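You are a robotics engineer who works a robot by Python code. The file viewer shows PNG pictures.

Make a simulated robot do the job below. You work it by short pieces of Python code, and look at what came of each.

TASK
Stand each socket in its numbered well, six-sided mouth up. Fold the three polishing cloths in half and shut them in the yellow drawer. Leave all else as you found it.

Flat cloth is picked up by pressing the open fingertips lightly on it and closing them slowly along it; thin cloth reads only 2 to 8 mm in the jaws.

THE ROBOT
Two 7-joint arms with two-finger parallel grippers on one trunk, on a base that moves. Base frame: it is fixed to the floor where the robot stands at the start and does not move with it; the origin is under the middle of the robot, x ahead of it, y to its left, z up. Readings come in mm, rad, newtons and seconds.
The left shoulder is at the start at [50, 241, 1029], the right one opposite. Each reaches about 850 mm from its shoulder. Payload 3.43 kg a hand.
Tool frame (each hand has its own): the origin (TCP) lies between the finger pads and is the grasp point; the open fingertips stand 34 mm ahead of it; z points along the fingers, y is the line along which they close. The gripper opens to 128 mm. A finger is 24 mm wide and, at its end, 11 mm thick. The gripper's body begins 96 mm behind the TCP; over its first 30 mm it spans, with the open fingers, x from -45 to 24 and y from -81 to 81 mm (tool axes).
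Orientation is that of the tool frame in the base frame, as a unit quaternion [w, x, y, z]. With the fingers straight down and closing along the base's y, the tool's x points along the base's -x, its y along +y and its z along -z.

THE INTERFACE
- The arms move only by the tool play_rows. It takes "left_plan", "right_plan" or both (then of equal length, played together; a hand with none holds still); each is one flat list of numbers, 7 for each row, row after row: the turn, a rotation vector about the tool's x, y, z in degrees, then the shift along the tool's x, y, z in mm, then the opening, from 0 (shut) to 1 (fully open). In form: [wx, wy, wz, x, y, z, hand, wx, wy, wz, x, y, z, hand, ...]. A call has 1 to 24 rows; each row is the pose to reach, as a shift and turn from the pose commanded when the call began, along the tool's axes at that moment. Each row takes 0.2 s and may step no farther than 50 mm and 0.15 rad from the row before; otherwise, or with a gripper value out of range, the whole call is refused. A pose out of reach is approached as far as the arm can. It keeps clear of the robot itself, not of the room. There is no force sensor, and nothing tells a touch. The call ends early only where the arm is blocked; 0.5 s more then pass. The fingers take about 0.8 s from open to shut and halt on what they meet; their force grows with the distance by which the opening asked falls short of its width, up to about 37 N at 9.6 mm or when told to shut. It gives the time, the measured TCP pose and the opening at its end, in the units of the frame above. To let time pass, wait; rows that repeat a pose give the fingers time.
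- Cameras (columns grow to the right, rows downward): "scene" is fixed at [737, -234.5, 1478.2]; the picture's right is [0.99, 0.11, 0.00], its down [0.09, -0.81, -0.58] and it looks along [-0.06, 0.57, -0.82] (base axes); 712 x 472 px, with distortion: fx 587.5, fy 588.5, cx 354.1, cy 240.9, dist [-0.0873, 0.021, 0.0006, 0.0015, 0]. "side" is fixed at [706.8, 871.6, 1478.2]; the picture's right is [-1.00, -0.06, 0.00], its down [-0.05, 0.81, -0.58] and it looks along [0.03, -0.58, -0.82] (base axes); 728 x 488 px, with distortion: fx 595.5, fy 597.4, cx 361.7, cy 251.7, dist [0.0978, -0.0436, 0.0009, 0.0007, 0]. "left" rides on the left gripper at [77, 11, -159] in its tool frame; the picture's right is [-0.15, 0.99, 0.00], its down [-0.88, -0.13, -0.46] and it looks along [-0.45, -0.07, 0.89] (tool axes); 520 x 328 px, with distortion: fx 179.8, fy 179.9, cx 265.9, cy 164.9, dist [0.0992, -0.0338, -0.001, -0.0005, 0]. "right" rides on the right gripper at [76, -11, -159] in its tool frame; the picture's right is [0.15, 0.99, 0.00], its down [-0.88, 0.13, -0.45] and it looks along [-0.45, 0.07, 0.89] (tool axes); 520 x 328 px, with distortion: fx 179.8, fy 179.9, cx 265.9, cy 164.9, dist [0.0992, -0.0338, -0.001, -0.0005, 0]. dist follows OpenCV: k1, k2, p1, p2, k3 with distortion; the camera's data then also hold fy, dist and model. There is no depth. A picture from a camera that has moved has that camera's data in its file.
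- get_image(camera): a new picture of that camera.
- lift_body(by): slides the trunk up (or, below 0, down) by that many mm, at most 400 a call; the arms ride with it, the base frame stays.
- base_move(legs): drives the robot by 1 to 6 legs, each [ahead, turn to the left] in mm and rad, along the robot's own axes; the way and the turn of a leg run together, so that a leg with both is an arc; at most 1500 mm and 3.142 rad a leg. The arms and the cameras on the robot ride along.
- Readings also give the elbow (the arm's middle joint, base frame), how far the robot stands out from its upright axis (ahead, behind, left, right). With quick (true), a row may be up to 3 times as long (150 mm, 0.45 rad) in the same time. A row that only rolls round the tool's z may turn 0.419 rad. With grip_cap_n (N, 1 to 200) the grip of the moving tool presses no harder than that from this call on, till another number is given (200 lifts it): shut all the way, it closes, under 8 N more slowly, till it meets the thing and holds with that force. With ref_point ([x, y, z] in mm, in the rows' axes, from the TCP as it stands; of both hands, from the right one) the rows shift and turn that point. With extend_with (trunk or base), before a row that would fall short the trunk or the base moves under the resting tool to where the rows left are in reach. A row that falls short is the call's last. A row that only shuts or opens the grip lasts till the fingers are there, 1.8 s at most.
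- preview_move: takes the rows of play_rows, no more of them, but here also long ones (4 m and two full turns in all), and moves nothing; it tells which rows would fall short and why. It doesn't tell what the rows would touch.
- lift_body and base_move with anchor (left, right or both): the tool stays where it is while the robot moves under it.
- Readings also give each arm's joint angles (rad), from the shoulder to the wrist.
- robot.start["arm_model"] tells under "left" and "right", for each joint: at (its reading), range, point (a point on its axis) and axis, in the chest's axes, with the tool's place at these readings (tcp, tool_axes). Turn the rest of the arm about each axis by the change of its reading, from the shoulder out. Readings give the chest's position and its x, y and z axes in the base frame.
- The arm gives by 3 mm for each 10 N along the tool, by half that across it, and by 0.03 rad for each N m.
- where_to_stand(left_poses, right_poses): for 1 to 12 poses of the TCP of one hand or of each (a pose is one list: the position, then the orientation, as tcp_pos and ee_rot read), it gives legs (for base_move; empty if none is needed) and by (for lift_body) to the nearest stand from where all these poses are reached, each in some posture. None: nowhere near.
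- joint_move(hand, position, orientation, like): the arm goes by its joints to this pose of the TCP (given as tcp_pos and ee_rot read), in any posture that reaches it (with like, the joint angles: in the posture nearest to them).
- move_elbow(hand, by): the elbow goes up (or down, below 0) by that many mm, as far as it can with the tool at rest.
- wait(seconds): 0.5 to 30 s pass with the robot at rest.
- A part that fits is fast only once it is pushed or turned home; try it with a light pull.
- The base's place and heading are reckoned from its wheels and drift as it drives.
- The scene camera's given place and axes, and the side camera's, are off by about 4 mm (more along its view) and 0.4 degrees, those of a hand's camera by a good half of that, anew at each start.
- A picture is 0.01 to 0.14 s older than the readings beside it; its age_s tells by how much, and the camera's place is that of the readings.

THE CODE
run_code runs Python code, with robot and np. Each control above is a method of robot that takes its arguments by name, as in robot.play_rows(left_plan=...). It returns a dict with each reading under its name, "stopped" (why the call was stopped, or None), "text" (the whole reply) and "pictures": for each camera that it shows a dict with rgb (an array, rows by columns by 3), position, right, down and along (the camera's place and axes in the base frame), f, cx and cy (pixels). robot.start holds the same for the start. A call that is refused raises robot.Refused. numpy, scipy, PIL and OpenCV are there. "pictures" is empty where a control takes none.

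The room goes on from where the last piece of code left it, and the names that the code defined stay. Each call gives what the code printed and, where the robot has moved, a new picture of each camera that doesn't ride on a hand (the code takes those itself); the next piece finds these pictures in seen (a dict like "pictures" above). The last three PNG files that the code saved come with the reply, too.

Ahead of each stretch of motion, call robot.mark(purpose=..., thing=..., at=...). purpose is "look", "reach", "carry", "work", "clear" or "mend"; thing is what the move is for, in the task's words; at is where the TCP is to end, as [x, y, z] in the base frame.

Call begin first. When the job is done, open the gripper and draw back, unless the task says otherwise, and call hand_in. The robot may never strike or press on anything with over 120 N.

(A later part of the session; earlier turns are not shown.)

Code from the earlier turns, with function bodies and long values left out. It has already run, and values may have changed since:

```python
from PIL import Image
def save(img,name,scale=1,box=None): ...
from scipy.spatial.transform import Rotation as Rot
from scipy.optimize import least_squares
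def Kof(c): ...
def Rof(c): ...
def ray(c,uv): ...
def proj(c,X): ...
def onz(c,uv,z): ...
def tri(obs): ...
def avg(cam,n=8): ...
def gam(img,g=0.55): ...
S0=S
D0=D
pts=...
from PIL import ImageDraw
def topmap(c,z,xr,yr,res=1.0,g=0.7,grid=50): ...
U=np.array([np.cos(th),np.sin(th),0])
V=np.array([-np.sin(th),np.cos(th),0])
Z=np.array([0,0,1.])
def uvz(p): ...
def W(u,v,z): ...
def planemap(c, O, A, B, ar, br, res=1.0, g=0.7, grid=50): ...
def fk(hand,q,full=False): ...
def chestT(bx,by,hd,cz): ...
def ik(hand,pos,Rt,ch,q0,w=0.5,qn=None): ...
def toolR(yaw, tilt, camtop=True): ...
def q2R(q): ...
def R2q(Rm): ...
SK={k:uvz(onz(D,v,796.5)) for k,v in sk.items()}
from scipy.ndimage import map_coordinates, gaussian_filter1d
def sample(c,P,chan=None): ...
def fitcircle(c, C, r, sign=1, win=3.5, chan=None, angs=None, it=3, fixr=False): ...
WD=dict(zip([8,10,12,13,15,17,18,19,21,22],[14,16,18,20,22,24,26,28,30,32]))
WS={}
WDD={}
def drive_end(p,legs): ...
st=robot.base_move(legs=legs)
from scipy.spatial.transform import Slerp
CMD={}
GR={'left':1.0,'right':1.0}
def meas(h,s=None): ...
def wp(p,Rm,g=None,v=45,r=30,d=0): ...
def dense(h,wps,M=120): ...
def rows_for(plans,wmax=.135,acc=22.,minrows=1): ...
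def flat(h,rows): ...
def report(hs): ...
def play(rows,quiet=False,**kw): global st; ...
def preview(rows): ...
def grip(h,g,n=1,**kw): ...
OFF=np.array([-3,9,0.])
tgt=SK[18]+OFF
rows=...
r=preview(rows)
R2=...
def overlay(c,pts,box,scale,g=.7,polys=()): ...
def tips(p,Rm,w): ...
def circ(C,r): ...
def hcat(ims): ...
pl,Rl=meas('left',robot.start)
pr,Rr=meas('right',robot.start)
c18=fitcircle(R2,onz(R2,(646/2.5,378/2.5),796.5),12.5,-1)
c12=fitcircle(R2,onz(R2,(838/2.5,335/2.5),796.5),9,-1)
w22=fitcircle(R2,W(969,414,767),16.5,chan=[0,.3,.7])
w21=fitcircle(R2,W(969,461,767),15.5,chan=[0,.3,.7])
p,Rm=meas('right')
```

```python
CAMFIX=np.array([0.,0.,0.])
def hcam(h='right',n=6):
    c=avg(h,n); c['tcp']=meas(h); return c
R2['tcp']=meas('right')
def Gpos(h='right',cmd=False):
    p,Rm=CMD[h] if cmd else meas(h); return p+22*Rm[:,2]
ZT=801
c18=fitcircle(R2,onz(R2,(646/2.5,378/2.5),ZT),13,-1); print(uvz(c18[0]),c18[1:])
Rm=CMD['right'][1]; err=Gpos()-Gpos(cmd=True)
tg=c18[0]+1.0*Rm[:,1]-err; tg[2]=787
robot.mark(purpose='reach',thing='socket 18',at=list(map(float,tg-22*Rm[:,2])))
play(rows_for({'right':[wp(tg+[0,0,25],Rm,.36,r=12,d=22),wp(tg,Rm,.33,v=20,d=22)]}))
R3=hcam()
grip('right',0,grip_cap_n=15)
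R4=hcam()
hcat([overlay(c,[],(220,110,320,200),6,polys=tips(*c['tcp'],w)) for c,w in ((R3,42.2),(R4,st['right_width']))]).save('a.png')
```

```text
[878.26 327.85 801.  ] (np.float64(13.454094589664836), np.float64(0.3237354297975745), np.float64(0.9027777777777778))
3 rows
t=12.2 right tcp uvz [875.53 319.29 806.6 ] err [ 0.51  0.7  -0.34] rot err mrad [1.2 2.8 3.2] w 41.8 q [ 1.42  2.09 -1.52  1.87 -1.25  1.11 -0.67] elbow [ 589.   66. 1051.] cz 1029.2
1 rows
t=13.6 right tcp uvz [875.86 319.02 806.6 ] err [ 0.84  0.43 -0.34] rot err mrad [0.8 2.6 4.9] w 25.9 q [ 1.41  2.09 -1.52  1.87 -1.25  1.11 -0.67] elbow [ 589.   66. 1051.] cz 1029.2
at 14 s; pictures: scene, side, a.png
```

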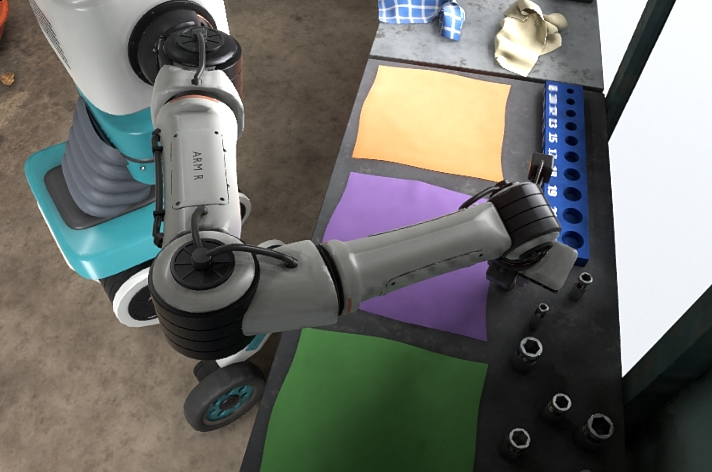

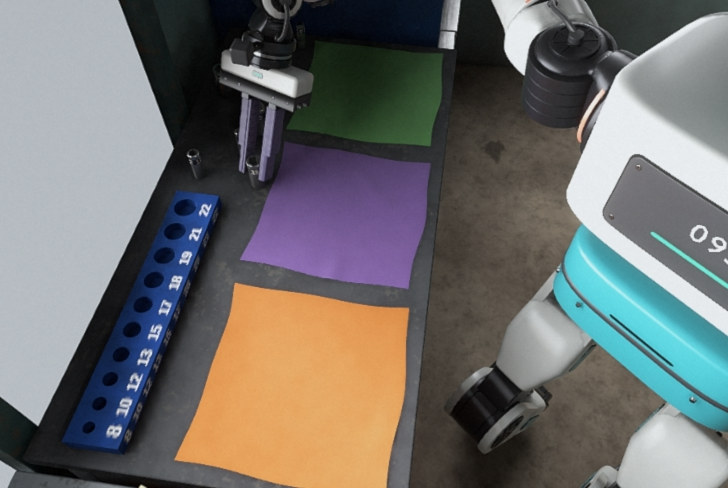

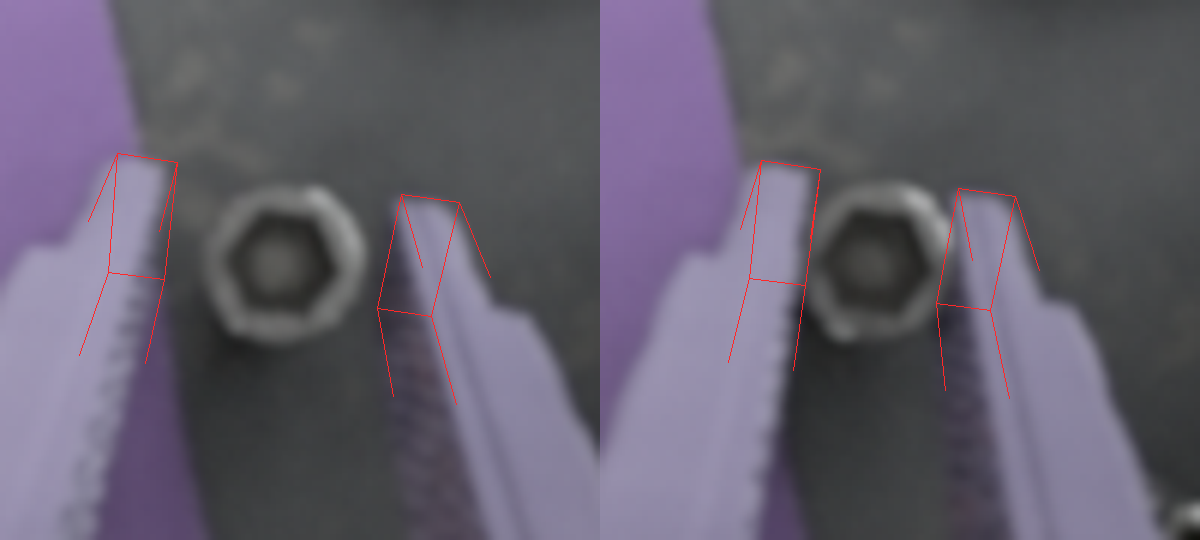

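```python
def logimg(c):
    d=dict(c); d['rgb']=np.log(np.asarray(c['rgb'],float)+8); return d
def fithex(c,C,af,it=3):
    c=logimg(c); C=np.array(C,float); angs=np.linspace(0,2*np.pi,72,endpoint=False); dirs=np.c_[np.cos(angs),np.sin(angs),0*angs]
    for i in range(it):
        rs=np.arange(max(af*.5-3,1),af*.58+1.5,.1)
        I=sample(c,C+dirs[:,None,:]*rs[None,:,None]); G=gaussian_filter1d(I,3,axis=1,order=1,mode='nearest'); j=G.argmax(1); w=G.max(1)
        ok=(j>1)&(j<len(rs)-2)&(w>.25*np.median(w)); P=C[:2]+dirs[ok,:2]*rs[j[ok],None]
        def f(p):
            d=P-p[:2]; a=np.arctan2(d[:,1],d[:,0]); return np.hypot(*d.T)-(p[2]+p[3]*np.cos(6*a)+p[4]*np.sin(6*a))
        s=least_squares(f,np.r_[C[:2],af*.52,0,0],loss='soft_l1',f_scale=.25); C[:2]=s.x[:2]
    return C,s.x[2]*2/1.05,np.hypot(*s.x[3:]),np.median(np.abs(s.fun))
def intool(c,X): p,Rm=c['tcp']; return Rm.T@(X-p)
def hoff(c,X):
    p,Rm=c['tcp']; G=p+22*Rm[:,2]; y=Rm[:,1]; f=np.cross(Z,y); f*=np.sign(f@Rm[:,0]); d=X-G; return np.array([d@f,d@y,d[2]])
for nm,c in (('R2',R2),('R3',R3),('R4',R4)):
    g=c18[0]; a=fithex(c,g,18); b=fitcircle(logimg(c),g,13,-1,win=2.5); b2=fitcircle(c,g,13,-1,win=2.5)
    print(nm,'hex',uvz(a[0]),np.round(a[1:],2),'outer',uvz(b[0]),np.round([2*b[1],b[2],b[3]],2),uvz(b2[0]),'off',hoff(c,a[0]))
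obs={}
for nm,c in (('R2',R2),('R3',R3),('R4',R4)):
    a=fithex(c,W(978,328,801),12); obs.setdefault('s12',[]).append((c,proj(c,a[0]))); print('12',uvz(a[0]),np.round(a[1:],2))
    for k,v in ((22,413),(21,459)):
        a=fitcircle(c,W(968,v,771),WD[k]/2+.5,chan=[0,.3,.7]); obs.setdefault(k,[]).append((c,proj(c,a[0]))); print(nm,k,uvz(a[0]),np.round([2*a[1],a[2],a[3]],2))
for k,o in obs.items(): X,r=tri(o); print(k,uvz(X),r)
# well depth from the scene view
for k in (22,21,19):
  for zf in (752,755,758):
    a=fitcircle(S0,W(WS[k][0],WS[k][1],zf),WD[k]/2+.5,-1,win=4,chan=[0,.3,.7],angs=np.radians(np.linspace(20,110,30)),fixr=True,it=1); print(k,zf,uvz(a[0])-WS[k],a[2:])
```

```text
R2 hex [877.72 327.71 801.  ] [16.15  0.33  0.11] outer [878.32 327.65 801.  ] [27.43  0.39  0.9 ] [878.24 327.84 801.  ] off [  2.33  -9.31 -28.78]
R3 hex [877.87 327.75 801.  ] [16.2   0.41  0.09] outer [878.37 327.69 801.  ] [27.18  0.4   1.  ] [878.39 327.8  801.  ] off [-0.54 -0.65 14.34]
R4 hex [877.26 327.92 801.  ] [16.42  0.49  0.08] outer [877.7  328.09 801.  ] [26.27  0.5   0.92] [877.71 328.16 801.  ] off [-0.44 -1.67 14.34]
12 [977.71 328.02 801.  ] [6.86 0.04 0.03]
R2 22 [967.72 413.14 771.  ] [32.35  0.1   1.  ]
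R2 21 [967.59 459.7  771.  ] [30.25  0.1   1.  ]
12 [977.72 328.01 801.  ] [7.92 0.14 0.08]
R3 22 [968.18 413.56 771.  ] [32.64  0.1   1.  ]
R3 21 [967.92 460.12 771.  ] [30.69  0.1   1.  ]
12 [977.78 328.12 801.  ] [7.84 0.16 0.06]
R4 22 [968.22 413.51 771.  ] [32.7  0.1  1. ]
R4 21 [968.01 460.04 771.  ] [30.71  0.1   1.  ]
s12 [977.65 328.05 801.16] [array([ 0., -0.]), array([ 0., -0.]), array([-0. ,  0.1])]
22 [965.9  411.49 775.81] [array([-0. , -0.1]), array([0. , 0.1]), array([0., 0.])]
21 [966.17 457.67 774.77] [array([-0., -0.]), array([0.1, 0.1]), array([-0., -0.])]
22 752 [ -0.7   -0.49 -15.  ] (np.float64(0.16055271837988627), np.float64(1.0))
22 755 [ -1.53  -2.84 -12.  ] (np.float64(0.15988363185156373), np.float64(1.0))
22 758 [-0.17 -3.81 -9.  ] (np.float64(0.10102282087608216), np.float64(0.5666666666666667))
21 752 [ -0.82  -0.54 -15.  ] (np.float64(0.1358604983624616), np.float64(1.0))
21 755 [ -1.7   -2.98 -12.  ] (np.float64(0.10038659675350825), np.float64(1.0))
21 758 [ 6.03 -0.63 -9.  ] (np.float64(0.4431064245896348), np.float64(0.5666666666666667))
19 752 [ -0.22  -1.08 -15.  ] (np.float64(0.2491280604631907), np.float64(0.9666666666666667))
19 755 [ -1.13  -3.45 -12.  ] (np.float64(0.20564556773345988), np.float64(1.0))
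19 758 [ 2.26 -0.07 -9.  ] (np.float64(0.22656052938808635), np.float64(0.23333333333333334))
at 14 s; pictures: none, as the robot has not moved
```

```python
Rm=CMD['right'][1]; g0=Gpos(cmd=True); tg=W(966.5,545,822)
robot.mark(purpose='carry',thing='socket 18',at=list(map(float,tg-22*Rm[:,2]-[0,0,28])))
play(rows_for({'right':[wp(g0+[0,0,55],Rm,r=35,d=22),wp(tg+[0,0,20],Rm,r=18,d=22),wp(tg,Rm,v=25,d=22)]}))
R5=hcam(); S=avg('scene',4); D=avg('side',4)
save(gam(R5,.7),'a.png',2.5)
planemap(R5,W(0,0,773),V,U,(800,350),(1040,890),.4,grid=0).save('b.png')
hcat([overlay(D,[],(100,230,200,340),6),overlay(S,[],(520,110,620,220),6)]).save('c.png')
```

```text
9 rows
t=15.8 right tcp uvz [964.82 536.54 841.6 ] err [ 1.5   0.28 -0.34] rot err mrad [2.2 1.2 3. ] w 25.9 q [ 1.3   1.38 -1.16  1.51 -1.52  1.28 -0.27] elbow [ 745.  209. 1016.] cz 1029.2
at 16 s; pictures: scene, side, a.png, b.png, c.png
```

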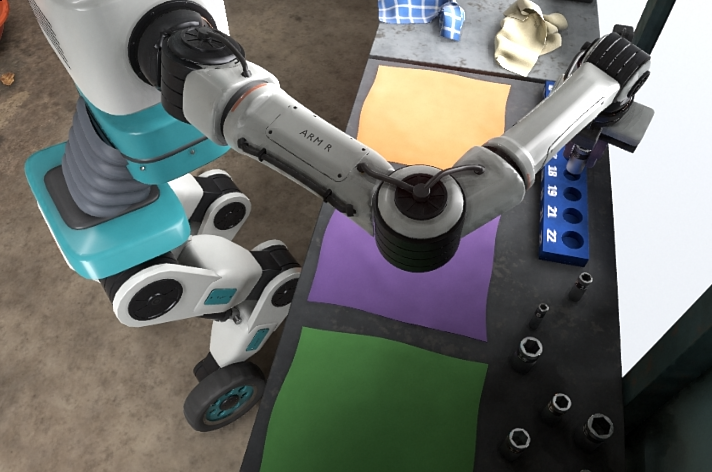

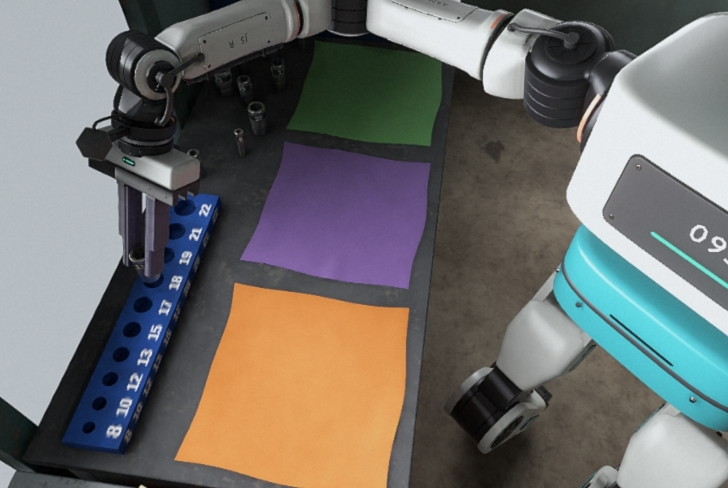

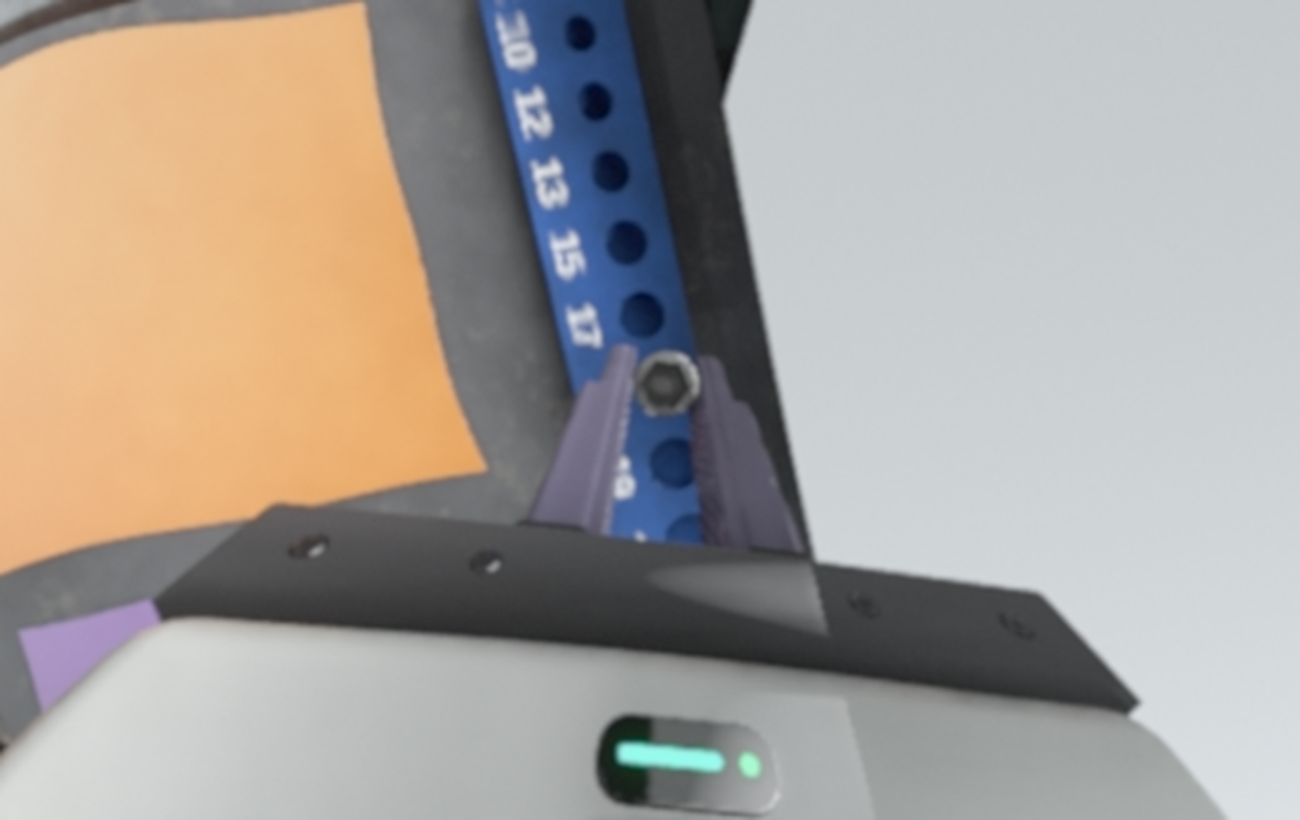

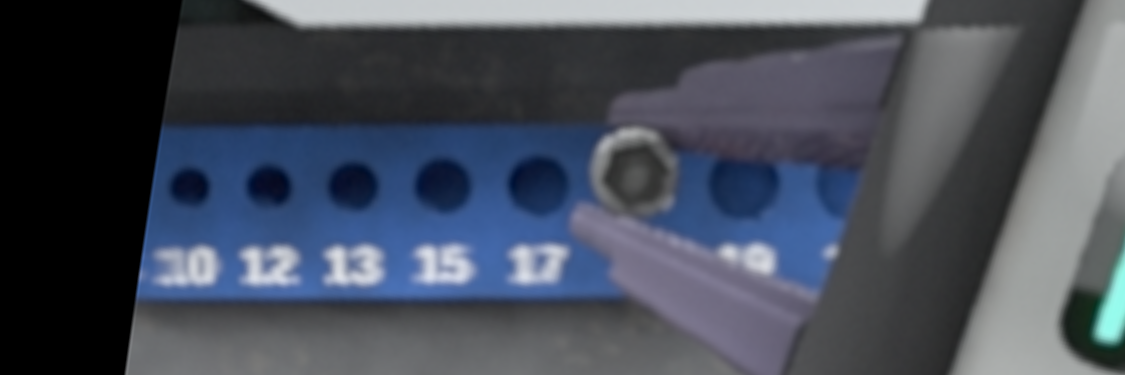

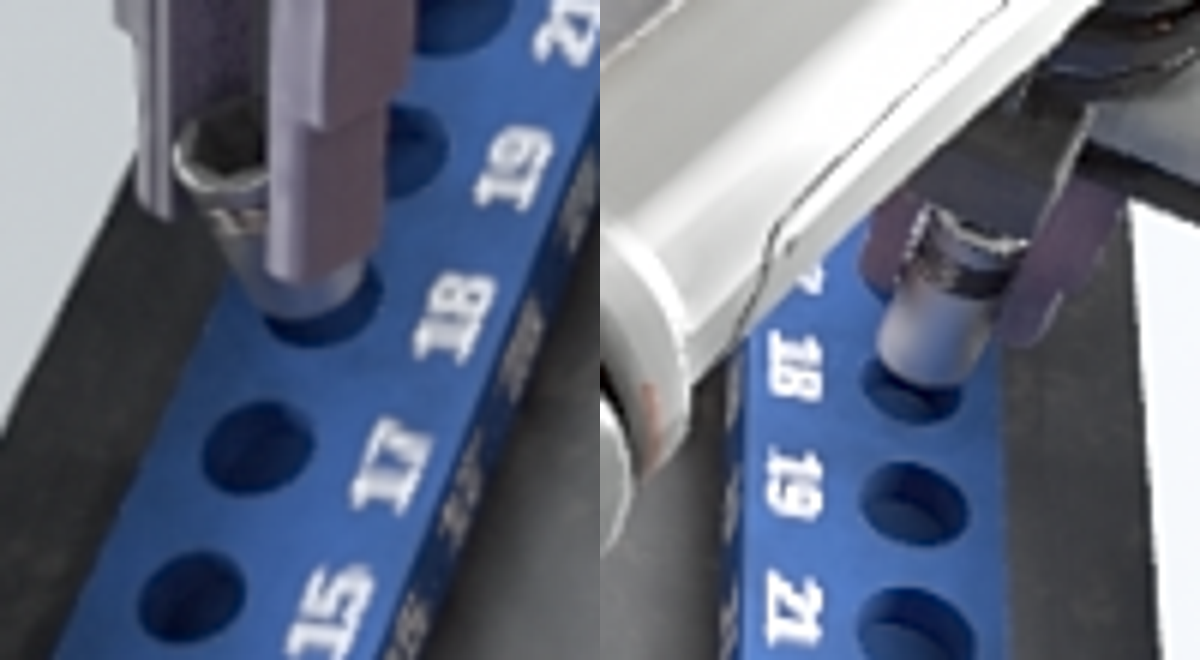

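```python
KS=[8,10,12,13,15,17,18,19,21,22]
PAT={k:((WS[k][1]-WS[22][1])+(WDD[k][1]-WDD[22][1]))/2 for k in KS}; print(PAT)
for z in (771,775):
  for k in (10,12,13,15,17,19):
    a=fitcircle(R5,W(966,412+PAT[k],z),WD[k]/2+.5,chan=[0,.3,.7],win=2.5); print(z,k,uvz(a[0])-[0,PAT[k],0],np.round([2*a[1],a[2],a[3]],2))
Gz=Gpos()[2]
g=onz(R5,(666/2.5,384/2.5),Gz+14.3)
a=fithex(R5,g,18); b=fitcircle(logimg(R5),g,13,-1,win=2.5)
print('hex',uvz(a[0]),a[1:],hoff(R5,a[0]),'outer',uvz(b[0]),b[1:],hoff(R5,b[0]),'G',uvz(Gpos()))
# lower rim of the socket in the fixed views
for c,ref,angs,nm in ((S,WS,np.radians(np.linspace(170,330,50)),'S'),(D,WDD,np.radians(np.linspace(50,170,40)),'D')):
  for z in (776,779,782):
    a=fitcircle(c,W(ref[18][0]+1,ref[18][1],z),13,-1,win=4,chan=[1,0,0],angs=angs,fixr=True,it=4); print(nm,z,uvz(a[0])-ref[18],np.round(a[2:],2))
```

```text
{8: np.float64(342.67506335908035), 10: np.float64(313.16001522056877), 12: np.float64(281.41190889791164), 13: np.float64(247.80119221183745), 15: np.float64(211.72650155886262), 17: np.float64(173.34190504910904), 18: np.float64(133.09356382350384), 19: np.float64(90.7617900634512), 21: np.float64(46.35362832188659), 22: np.float64(0.0)}
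771 10 [965.28 412.47 771.  ] [15.41  0.1   1.  ]
771 12 [965.51 412.39 771.  ] [17.47  0.1   1.  ]
771 13 [965.48 412.01 771.  ] [19.74  0.11  1.  ]
771 15 [965.81 411.96 771.  ] [22.19  0.1   1.  ]
771 17 [965.85 411.72 771.  ] [24.26  0.1   1.  ]
771 19 [966.47 411.59 771.  ] [28.3   0.2   0.79]
775 10 [965.12 409.52 775.  ] [15.16  0.1   1.  ]
775 12 [965.34 409.94 775.  ] [17.19  0.1   1.  ]
775 13 [965.31 410.13 775.  ] [19.42  0.1   1.  ]
775 15 [965.63 410.65 775.  ] [21.82  0.11  1.  ]
775 17 [965.68 411.04 775.  ] [23.87  0.1   1.  ]
775 19 [966.28 412.25 775.  ] [27.84  0.19  0.79]
hex [966.19 545.1  835.98] (np.float64(16.787214597524684), np.float64(0.48607961582425874), np.float64(0.10997322210180283)) [-0.81 -1.59 14.3 ] outer [967.32 545.67 835.98] (np.float64(13.298460108276318), np.float64(0.2109577772023492), np.float64(0.9027777777777778)) [ 0.11 -0.73 14.3 ] G [967.94 545.33 821.68]
S 776 [1.41 5.61 9.  ] [0.12 1.  ]
S 779 [ 0.47  2.69 12.  ] [0.15 1.  ]
S 782 [-0.45 -0.23 15.  ] [0.11 1.  ]
D 776 [ 2.02 -1.77  9.  ] [0.1 1. ]
D 779 [ 0.5  -0.08 12.  ] [0.09 1.  ]
D 782 [-1.01  1.6  15.  ] [0.1 1. ]
at 16 s; pictures: none, as the robot has not moved
```

```python
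Rm=CMD['right'][1]; g0=Gpos(cmd=True); tg=g0+W(-.1,-.8,-29.0)
robot.mark(purpose='carry',thing='socket 18',at=list(map(float,tg-22*Rm[:,2])))
play(rows_for({'right':[wp(tg+[0,0,21],Rm,v=10,r=0,d=22),wp(tg,Rm,v=7,d=22)]}))
R6=hcam(); S=avg('scene',4); D=avg('side',4)
a=fithex(R6,Gpos()+[0,0,14.3],18); b=fitcircle(logimg(R6),Gpos()+[0,0,14.3],13,-1,win=2.5); print(hoff(R6,a[0]),a[1:],hoff(R6,b[0]),b[1:])
hcat([overlay(D,[],(100,230,200,340),5),overlay(S,[],(520,110,620,220),5),overlay(R6,[],(220,100,320,210),5)]).save('c.png')
```

```text
4 rows
t=17.0 right tcp uvz [963.97 535.96 813.2 ] err [0.75 0.5  0.26] rot err mrad [ 1.6 -1.5  2.4] w 25.9 q [ 1.24  1.38 -1.18  1.52 -1.52  1.2  -0.28] elbow [ 744.  207. 1012.] cz 1029.2
[-0.75 -1.62 14.3 ] (np.float64(16.715934603549588), np.float64(0.47740661189958117), np.float64(0.10554493522103758)) [-0.16 -1.29 14.3 ] (np.float64(13.606629454594158), np.float64(0.2998294911059638), np.float64(0.875))
at 17 s; pictures: scene, side, c.png
```

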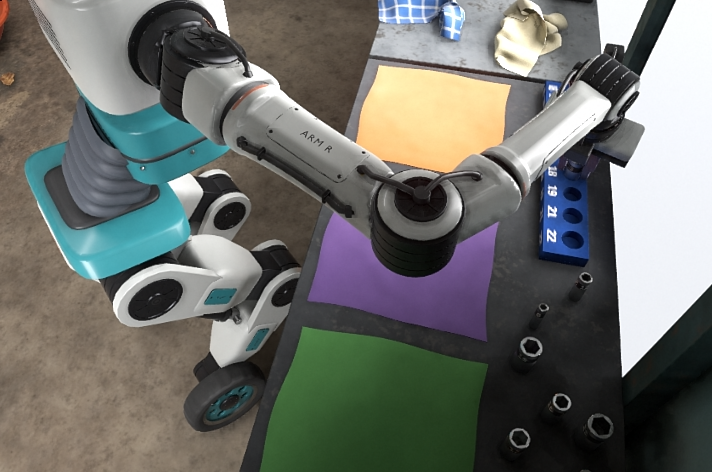

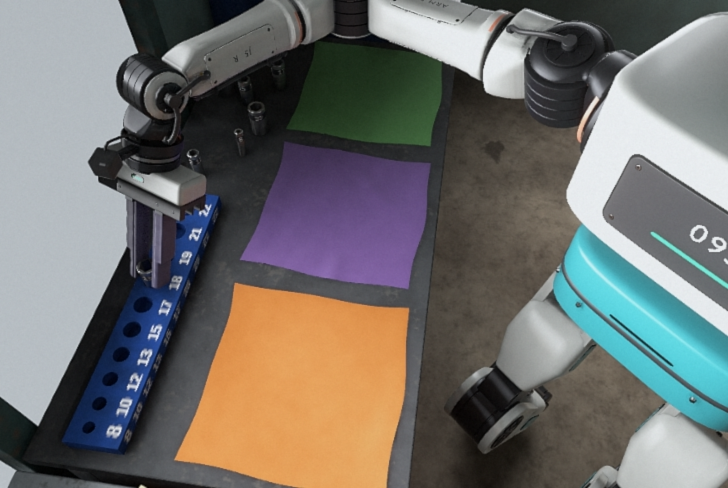

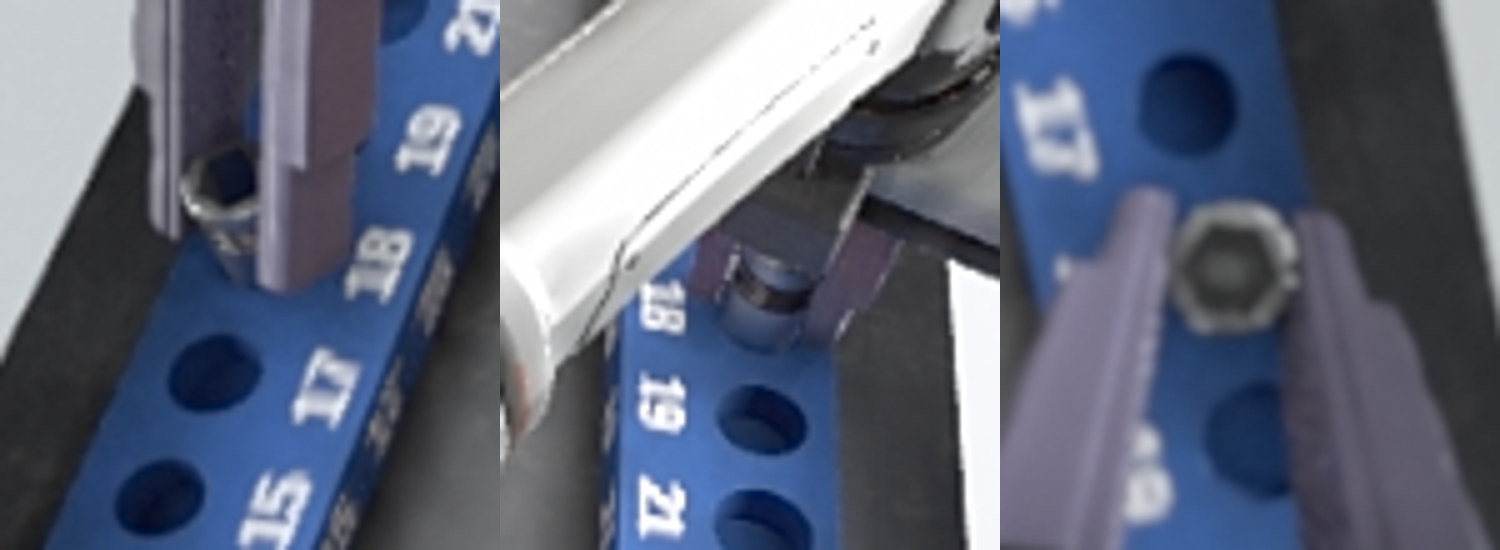

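```python
OD={8:12,10:14.5,12:17.5,13:19.5,15:22,17:24,18:26,19:28,21:30,22:32}
fl=lambda p:[float(x) for x in p]
def skpos(k): s=SK[k]; return W(s[0]-9.3+(313-s[1])*.007,s[1]+15.4+(s[0]-930)*.007,801)
def release_and_go(kprev,k,yaw,extra=18,zh=832):
    Rm=CMD['right'][1]; g0=Gpos(cmd=True); go=(st['right_width']+9)/128.2
    robot.mark(purpose='clear',thing=f'socket {kprev}',at=fl(CMD['right'][0]+[0,0,45]))
    grip('right',go,quiet=True)
    R2_=toolR(yaw,25); tg=skpos(k); tg[2]=zh; g2=(OD[k]+extra)/128.2
    robot.mark(purpose='reach',thing=f'socket {k}',at=fl(tg-22*R2_[:,2]-[0,0,zh-787]))
    rows=rows_for({'right':[wp(g0+[0,0,62],Rm,go,r=26,d=22),wp(tg+[0,0,18],R2_,g2,r=17,d=22),wp(tg,R2_,g2,v=25,d=22)]})
    play(rows)
def see_socket(k):
    c=hcam(); g=skpos(k)
    best=None
    for du in (-3,0,3):
        for dv in (-3,0,3):
            try: b=fitcircle(logimg(c),g+W(du,dv,0),OD[k]/2+.6,-1,win=3,it=4)
            except Exception: continue
            sc=b[2]+abs(b[1]-OD[k]/2-.6)*.3+(1-b[3])
            if best is None or sc<best[0]: best=(sc,b)
    b=best[1]; a=fithex(c,b[0],k)
    print('guess',uvz(g),'outer',uvz(b[0]),np.round([2*b[1],b[2],b[3]],2),'hex',uvz(a[0]),np.round(a[1:],2))
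    hcat([overlay(c,[],(110,40,420,250),3),overlay(c,[a[0]],(230,110,310,190),7,polys=[circ(b[0],b[1])])]).save('a.png')
    return (a[0]+b[0])/2,c
release_and_go(18,12,70)
C,c=see_socket(12)
```

```text
8 rows
t=19.8 right tcp uvz [975.5  320.17 850.8 ] err [ 1.16  0.97 -1.14] rot err mrad [2.2 1.2 3. ] w 34.9 q [ 1.35  1.8  -1.3   1.41 -1.22  1.32 -0.79] elbow [ 664.  111. 1045.] cz 1028.3
guess [977.53 327.94 801.  ] outer [976.21 328.38 801.  ] [19.11  0.29  1.  ] hex [976.11 328.24 801.  ] [9.21 0.1  0.11]
at 20 s; pictures: scene, side, a.png
```

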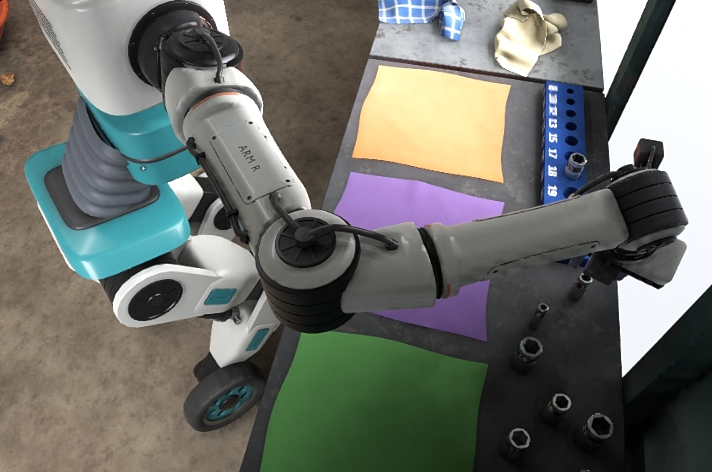

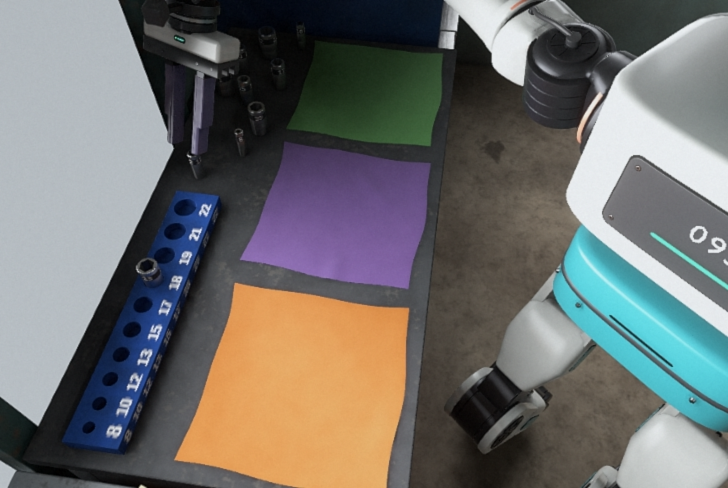

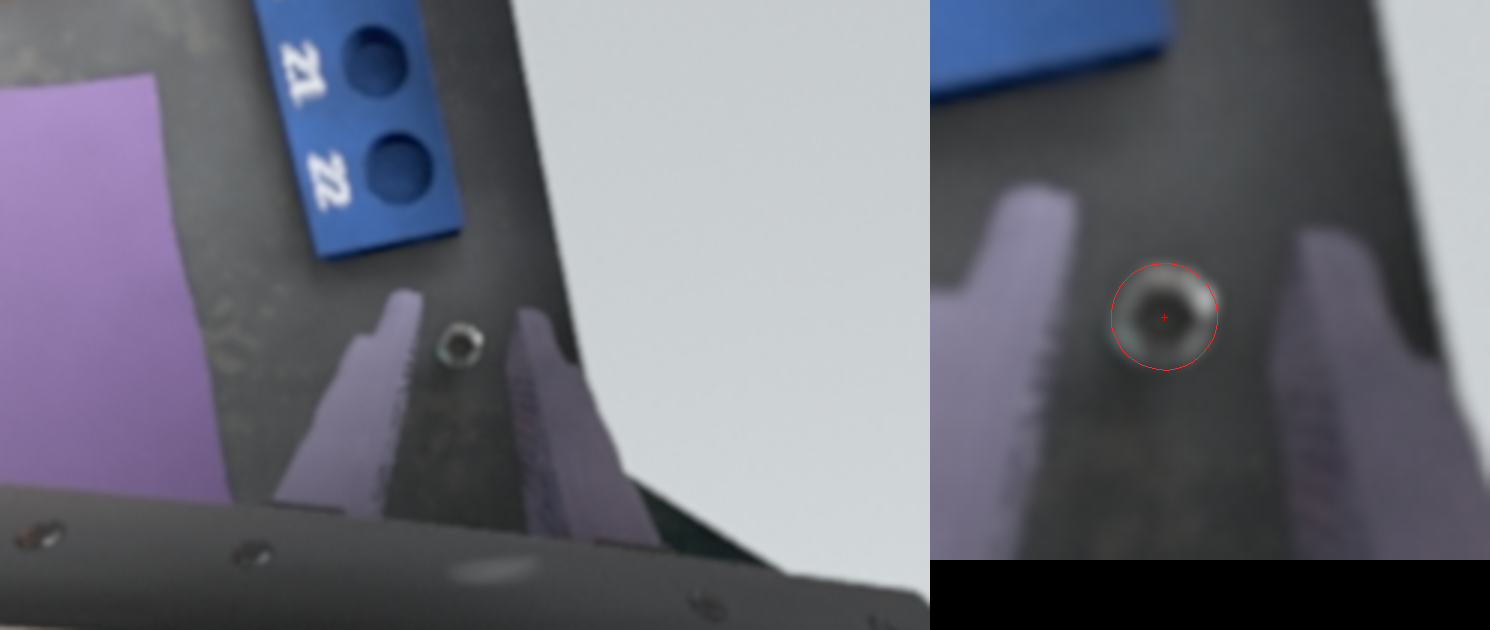

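```python
def pick(k,C,extra=14):
    Rm=CMD['right'][1]; err=Gpos()-Gpos(cmd=True); err[2]=0
    tg=C+1.3*Rm[:,1]-err; tg[2]=787.3
    play(rows_for({'right':[wp(tg+[0,0,28],Rm,GR['right'],r=10,d=22),wp(tg,Rm,(OD[k]+extra)/128.2,v=20,d=22)]}),quiet=True)
    grip('right',0,grip_cap_n=15)
    global GPICK; GPICK=Gpos()[2]
WELL=lambda k:W(966.1-(PAT[k]-133)*.0048,411.6+PAT[k],772)
def carry(k,yaw,zc=860):
    Rm=CMD['right'][1]; g0=Gpos(cmd=True); R2_=toolR(yaw,25); tg=WELL(k)+1.3*R2_[:,1]-W(1.0,.5,0); tg[2]=818
    robot.mark(purpose='carry',thing=f'socket {k}',at=fl(tg-22*R2_[:,2]-[0,0,25]))
    a=g0.copy(); a[2]=zc+6; b=tg.copy(); b[2]=zc+6
    play(rows_for({'right':[wp(a,Rm,r=22,d=22),wp(b,R2_,r=16,d=22),wp(tg,R2_,v=25,d=22)]}))
done=[18]
def see_well(k,showall=False):
    global S,D
    c=hcam(); S=avg('scene',4); D=avg('side',4); G=Gpos(); top=G+[0,0,801-GPICK]-1.3*c['tcp'][1][:,1]
    a=fithex(c,top,k); b=fitcircle(logimg(c),top,OD[k]/2+.5,-1,win=2.5)
    print('in hand: hex',hoff(c,a[0]),np.round(a[1:],2),'outer',hoff(c,b[0]),np.round([2*b[1],b[2],b[3]],2))
    offs=[];polys=[]
    for j in KS:
        if j==k or j in done: continue
        uv=proj(c,WELL(j)); dv=PAT[j]-PAT[k]
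        if not(12<uv[1]<200) or dv<-60 or dv>150: continue
        try: w=fitcircle(c,WELL(j),WD[j]/2+.2,chan=[0,.3,.7],win=2.5)
        except Exception: continue
        ok=w[2]<.16 and w[3]>.9 and abs(2*w[1]-WD[j])<1.2
        print('  well',j,uvz(w[0]-WELL(j))[:2],np.round([2*w[1],w[2],w[3]],2),ok)
        if ok: offs.append(w[0]-WELL(j)); polys.append(circ(w[0],w[1]))
    wc=WELL(k)+(np.mean(offs,0) if offs else 0)
    d=uvz((a[0]+b[0])/2-wc); print('hand cam: socket - well',d[:2],' nominal-in-hand',uvz(top-wc)[:2])
    zb=G[2]-(GPICK-751)-772+767; pl=[]
    for cc,ref,angs,nm in ((S,WS,np.radians(np.linspace(180,320,50)),'S'),(D,WDD,np.radians(np.linspace(60,170,40)),'D')):
        try:
            f=fitcircle(cc,W(ref[k][0]+d[0],ref[k][1]+d[1],zb),OD[k]/2,-1,win=2.5,chan=[1,0,0],angs=angs,fixr=True,it=3); print(' ',nm,uvz(f[0])-ref[k],np.round(f[2:],2)); pl.append([circ(f[0],f[1])])
        except Exception: pl.append([])
    bx=lambda cc:tuple(int(x) for x in np.r_[proj(cc,W(*WDD[k]))-[35,50],proj(cc,W(*WDD[k]))+[35,30]])
    hcat([overlay(D,[],bx(D),6,polys=pl[1]),overlay(S,[],bx(S),6,polys=pl[0]),overlay(c,[a[0]],(215,60,315,210),5,polys=polys+[circ(b[0],b[1])])]).save('c.png')
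    return d
pick(12,C); carry(12,70); d=see_well(12)
```

```text
1 rows
t=22.5 right tcp uvz [974.23 318.84 806.9 ] err [ 1.13  0.74 -0.34] rot err mrad [-0.5  1.8  2.8] w 17.3 q [ 1.31  1.81 -1.41  1.42 -1.17  1.18 -0.84] elbow [ 664.  110. 1045.] cz 1028.3
13 rows
t=25.6 right tcp uvz [963.57 684.1  837.4 ] err [ 1.14  0.77 -0.54] rot err mrad [-0.5  1.8  2.8] w 17.3 q [ 1.41  0.95 -1.23  1.24 -1.67  1.31 -0.13] elbow [ 777.  335. 1004.] cz 1028.5
in hand: hex [ 0.19 -1.11 14.05] [10.91  0.19  0.11] outer [ 0.6  -0.96 14.05] [18.98  0.11  0.72]
  well 8 [-0.21 -0.97] [12.68  0.1   1.  ] False
  well 10 [-0.28 -1.23] [15.41  0.1   1.  ] True
  well 13 [ 1.85 -1.25] [21.21  0.59  0.88] False
hand cam: socket - well [0.77 1.77]  nominal-in-hand [0.36 1.49]
  S [0.22 1.63 9.5 ] [0.35 1.  ]
  D [-0.2   1.91  9.5 ] [0.17 1.  ]
at 26 s; pictures: scene, side, c.png
```

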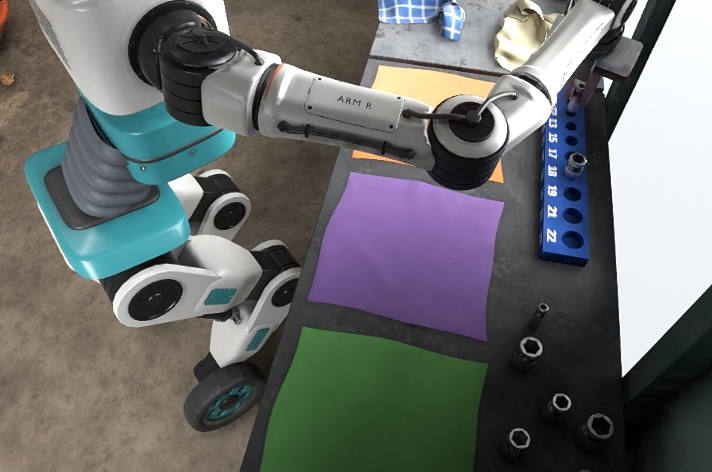

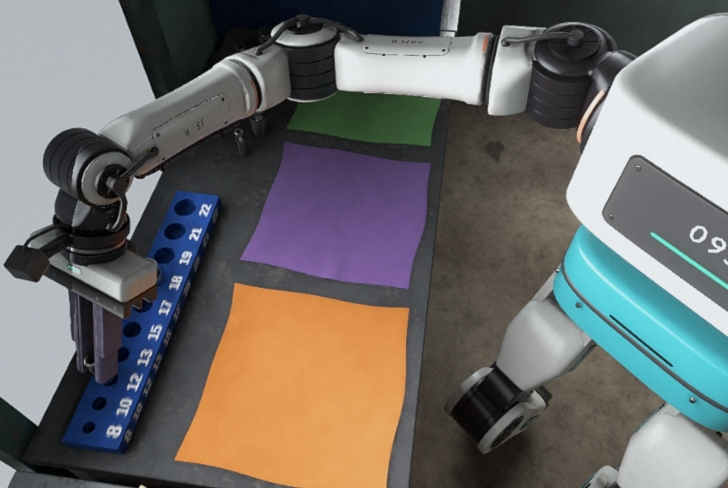

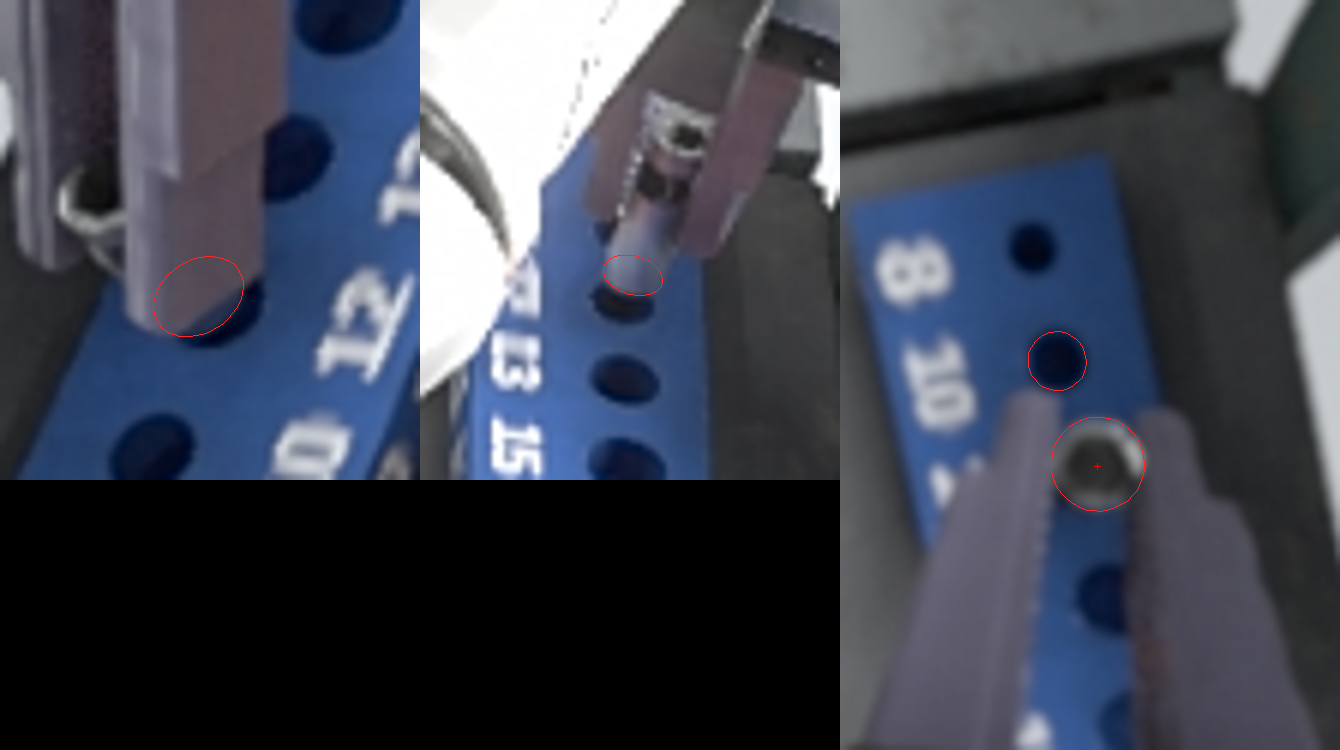

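```python
def seat(k,d):
    global S,D
    Rm=CMD['right'][1]; g0=Gpos(cmd=True); dz=(GPICK+6.2)-Gpos()[2]; tg=g0+W(-d[0],-d[1],dz)
    play(rows_for({'right':[wp(tg+[0,0,20.5],Rm,v=5,r=0,d=22),wp(tg,Rm,v=7,d=22)]}))
    c=hcam(); S=avg('scene',3); D=avg('side',3); top=Gpos()+[0,0,801-GPICK]-1.3*Rm[:,1]
    a=fithex(c,top,k); b=fitcircle(logimg(c),top,OD[k]/2+.5,-1,win=2.5); print('in hand: hex',hoff(c,a[0]),np.round(a[1:],2),'outer',hoff(c,b[0]),np.round([2*b[1],b[2],b[3]],2))
    bx=lambda cc:tuple(int(x) for x in np.r_[proj(cc,W(*WDD[k]))-[35,50],proj(cc,W(*WDD[k]))+[35,30]])
    hcat([overlay(D,[],bx(D),6),overlay(S,[],bx(S),6),overlay(c,[],(215,105,315,201),5)]).save('c.png')
seat(12,(.4,1.7))
```

```text
4 rows
t=26.9 right tcp uvz [962.91 682.63 813.5 ] err [ 0.88  1.   -0.14] rot err mrad [2.2 1.2 3. ] w 17.3 q [ 1.36  0.96 -1.23  1.25 -1.68  1.25 -0.13] elbow [777. 331. 995.] cz 1028.5
in hand: hex [ 0.09 -1.24 14.05] [10.83  0.15  0.18] outer [ 0.38 -1.31 14.05] [19.34  0.11  0.71]
at 27 s; pictures: scene, side, c.png
```

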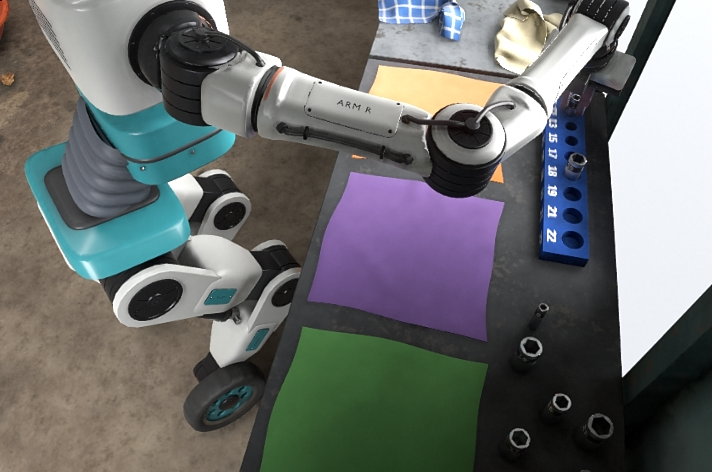

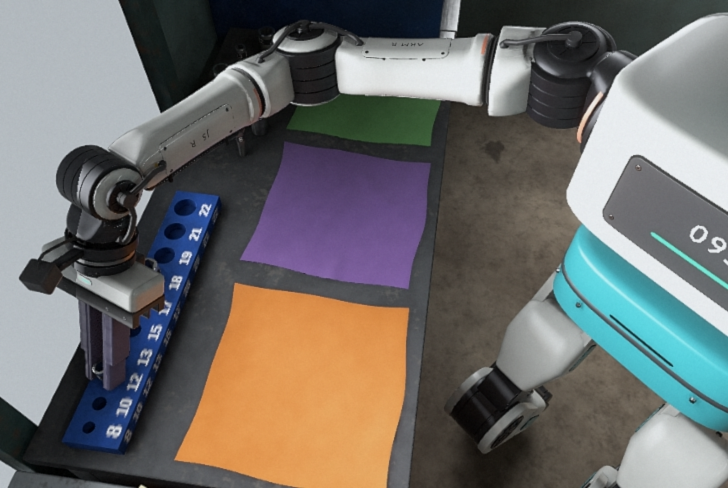

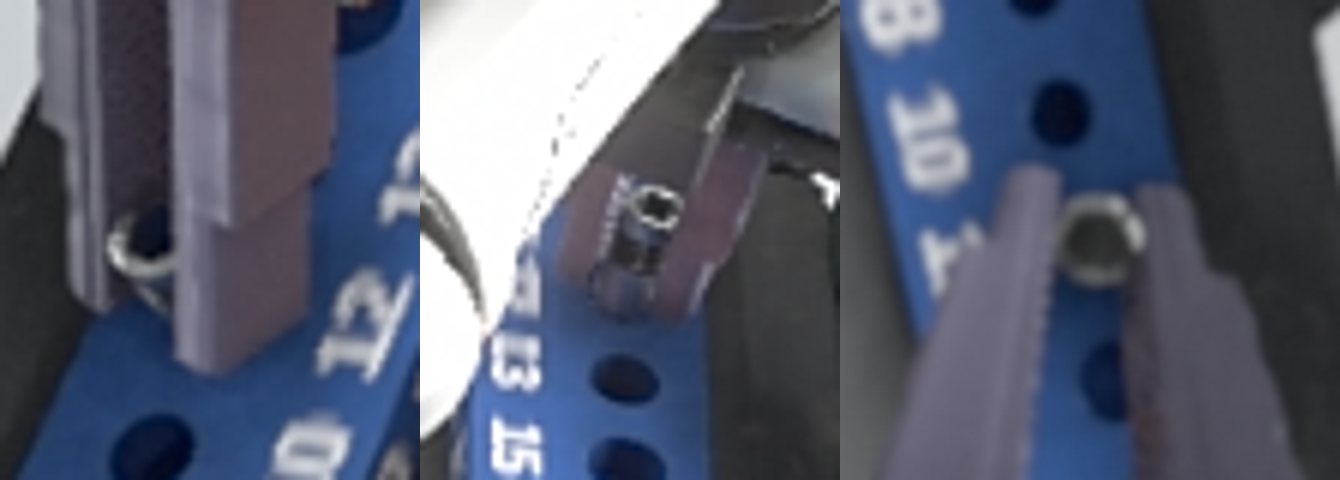

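```python
done.append(12)
release_and_go(12,8,70)
C,c=see_socket(8)
if np.linalg.norm(C-skpos(8))<4:
    pick(8,C); carry(8,70); d=see_well(8)
```

```text
13 rows
t=30.8 right tcp uvz [918.39 261.23 851.  ] err [ 0.89  0.46 -0.94] rot err mrad [ 0.1 -2.  -0.7] w 29.2 q [ 1.39  2.05 -1.38  1.59 -1.16  1.31 -0.87] elbow [ 599.   71. 1055.] cz 1028.5
guess [920.68 269.51 801.  ] outer [919.69 269.63 801.  ] [14.4   0.32  0.93] hex [919.74 269.61 801.  ] [4.38 0.02 0.1 ]
1 rows
t=33.5 right tcp uvz [917.72 260.86 806.2 ] err [ 0.9   0.88 -1.04] rot err mrad [ 0.7  0.7 -0.1] w 12.2 q [ 1.39  2.05 -1.52  1.6  -1.15  1.17 -0.92] elbow [ 600.   71. 1052.] cz 1028.6
16 rows
t=37.1 right tcp uvz [963.23 744.95 837.2 ] err [ 1.1   0.36 -0.74] rot err mrad [ 0.5 -1.7 -2.3] w 12.2 q [ 1.42  0.75 -1.19  1.03 -1.75  1.32 -0.13] elbow [ 774.  398. 1001.] cz 1028.5
in hand: hex [-0.39 -1.68 14.73] [6.67 0.07 0.1 ] outer [ 0.3  -1.13 14.73] [14.1   0.19  0.74]
  well 10 [ 1.27 -1.47] [16.99  0.62  0.92] False
hand cam: socket - well [ 0.02 -0.14]  nominal-in-hand [ 0.15 -0.13]
  S [ 1.94 -0.45 10.01] [0.39 1.  ]
  D [ 2.82  3.71 10.01] [0.33 0.82]
at 37 s; pictures: scene, side, a.png, c.png
```

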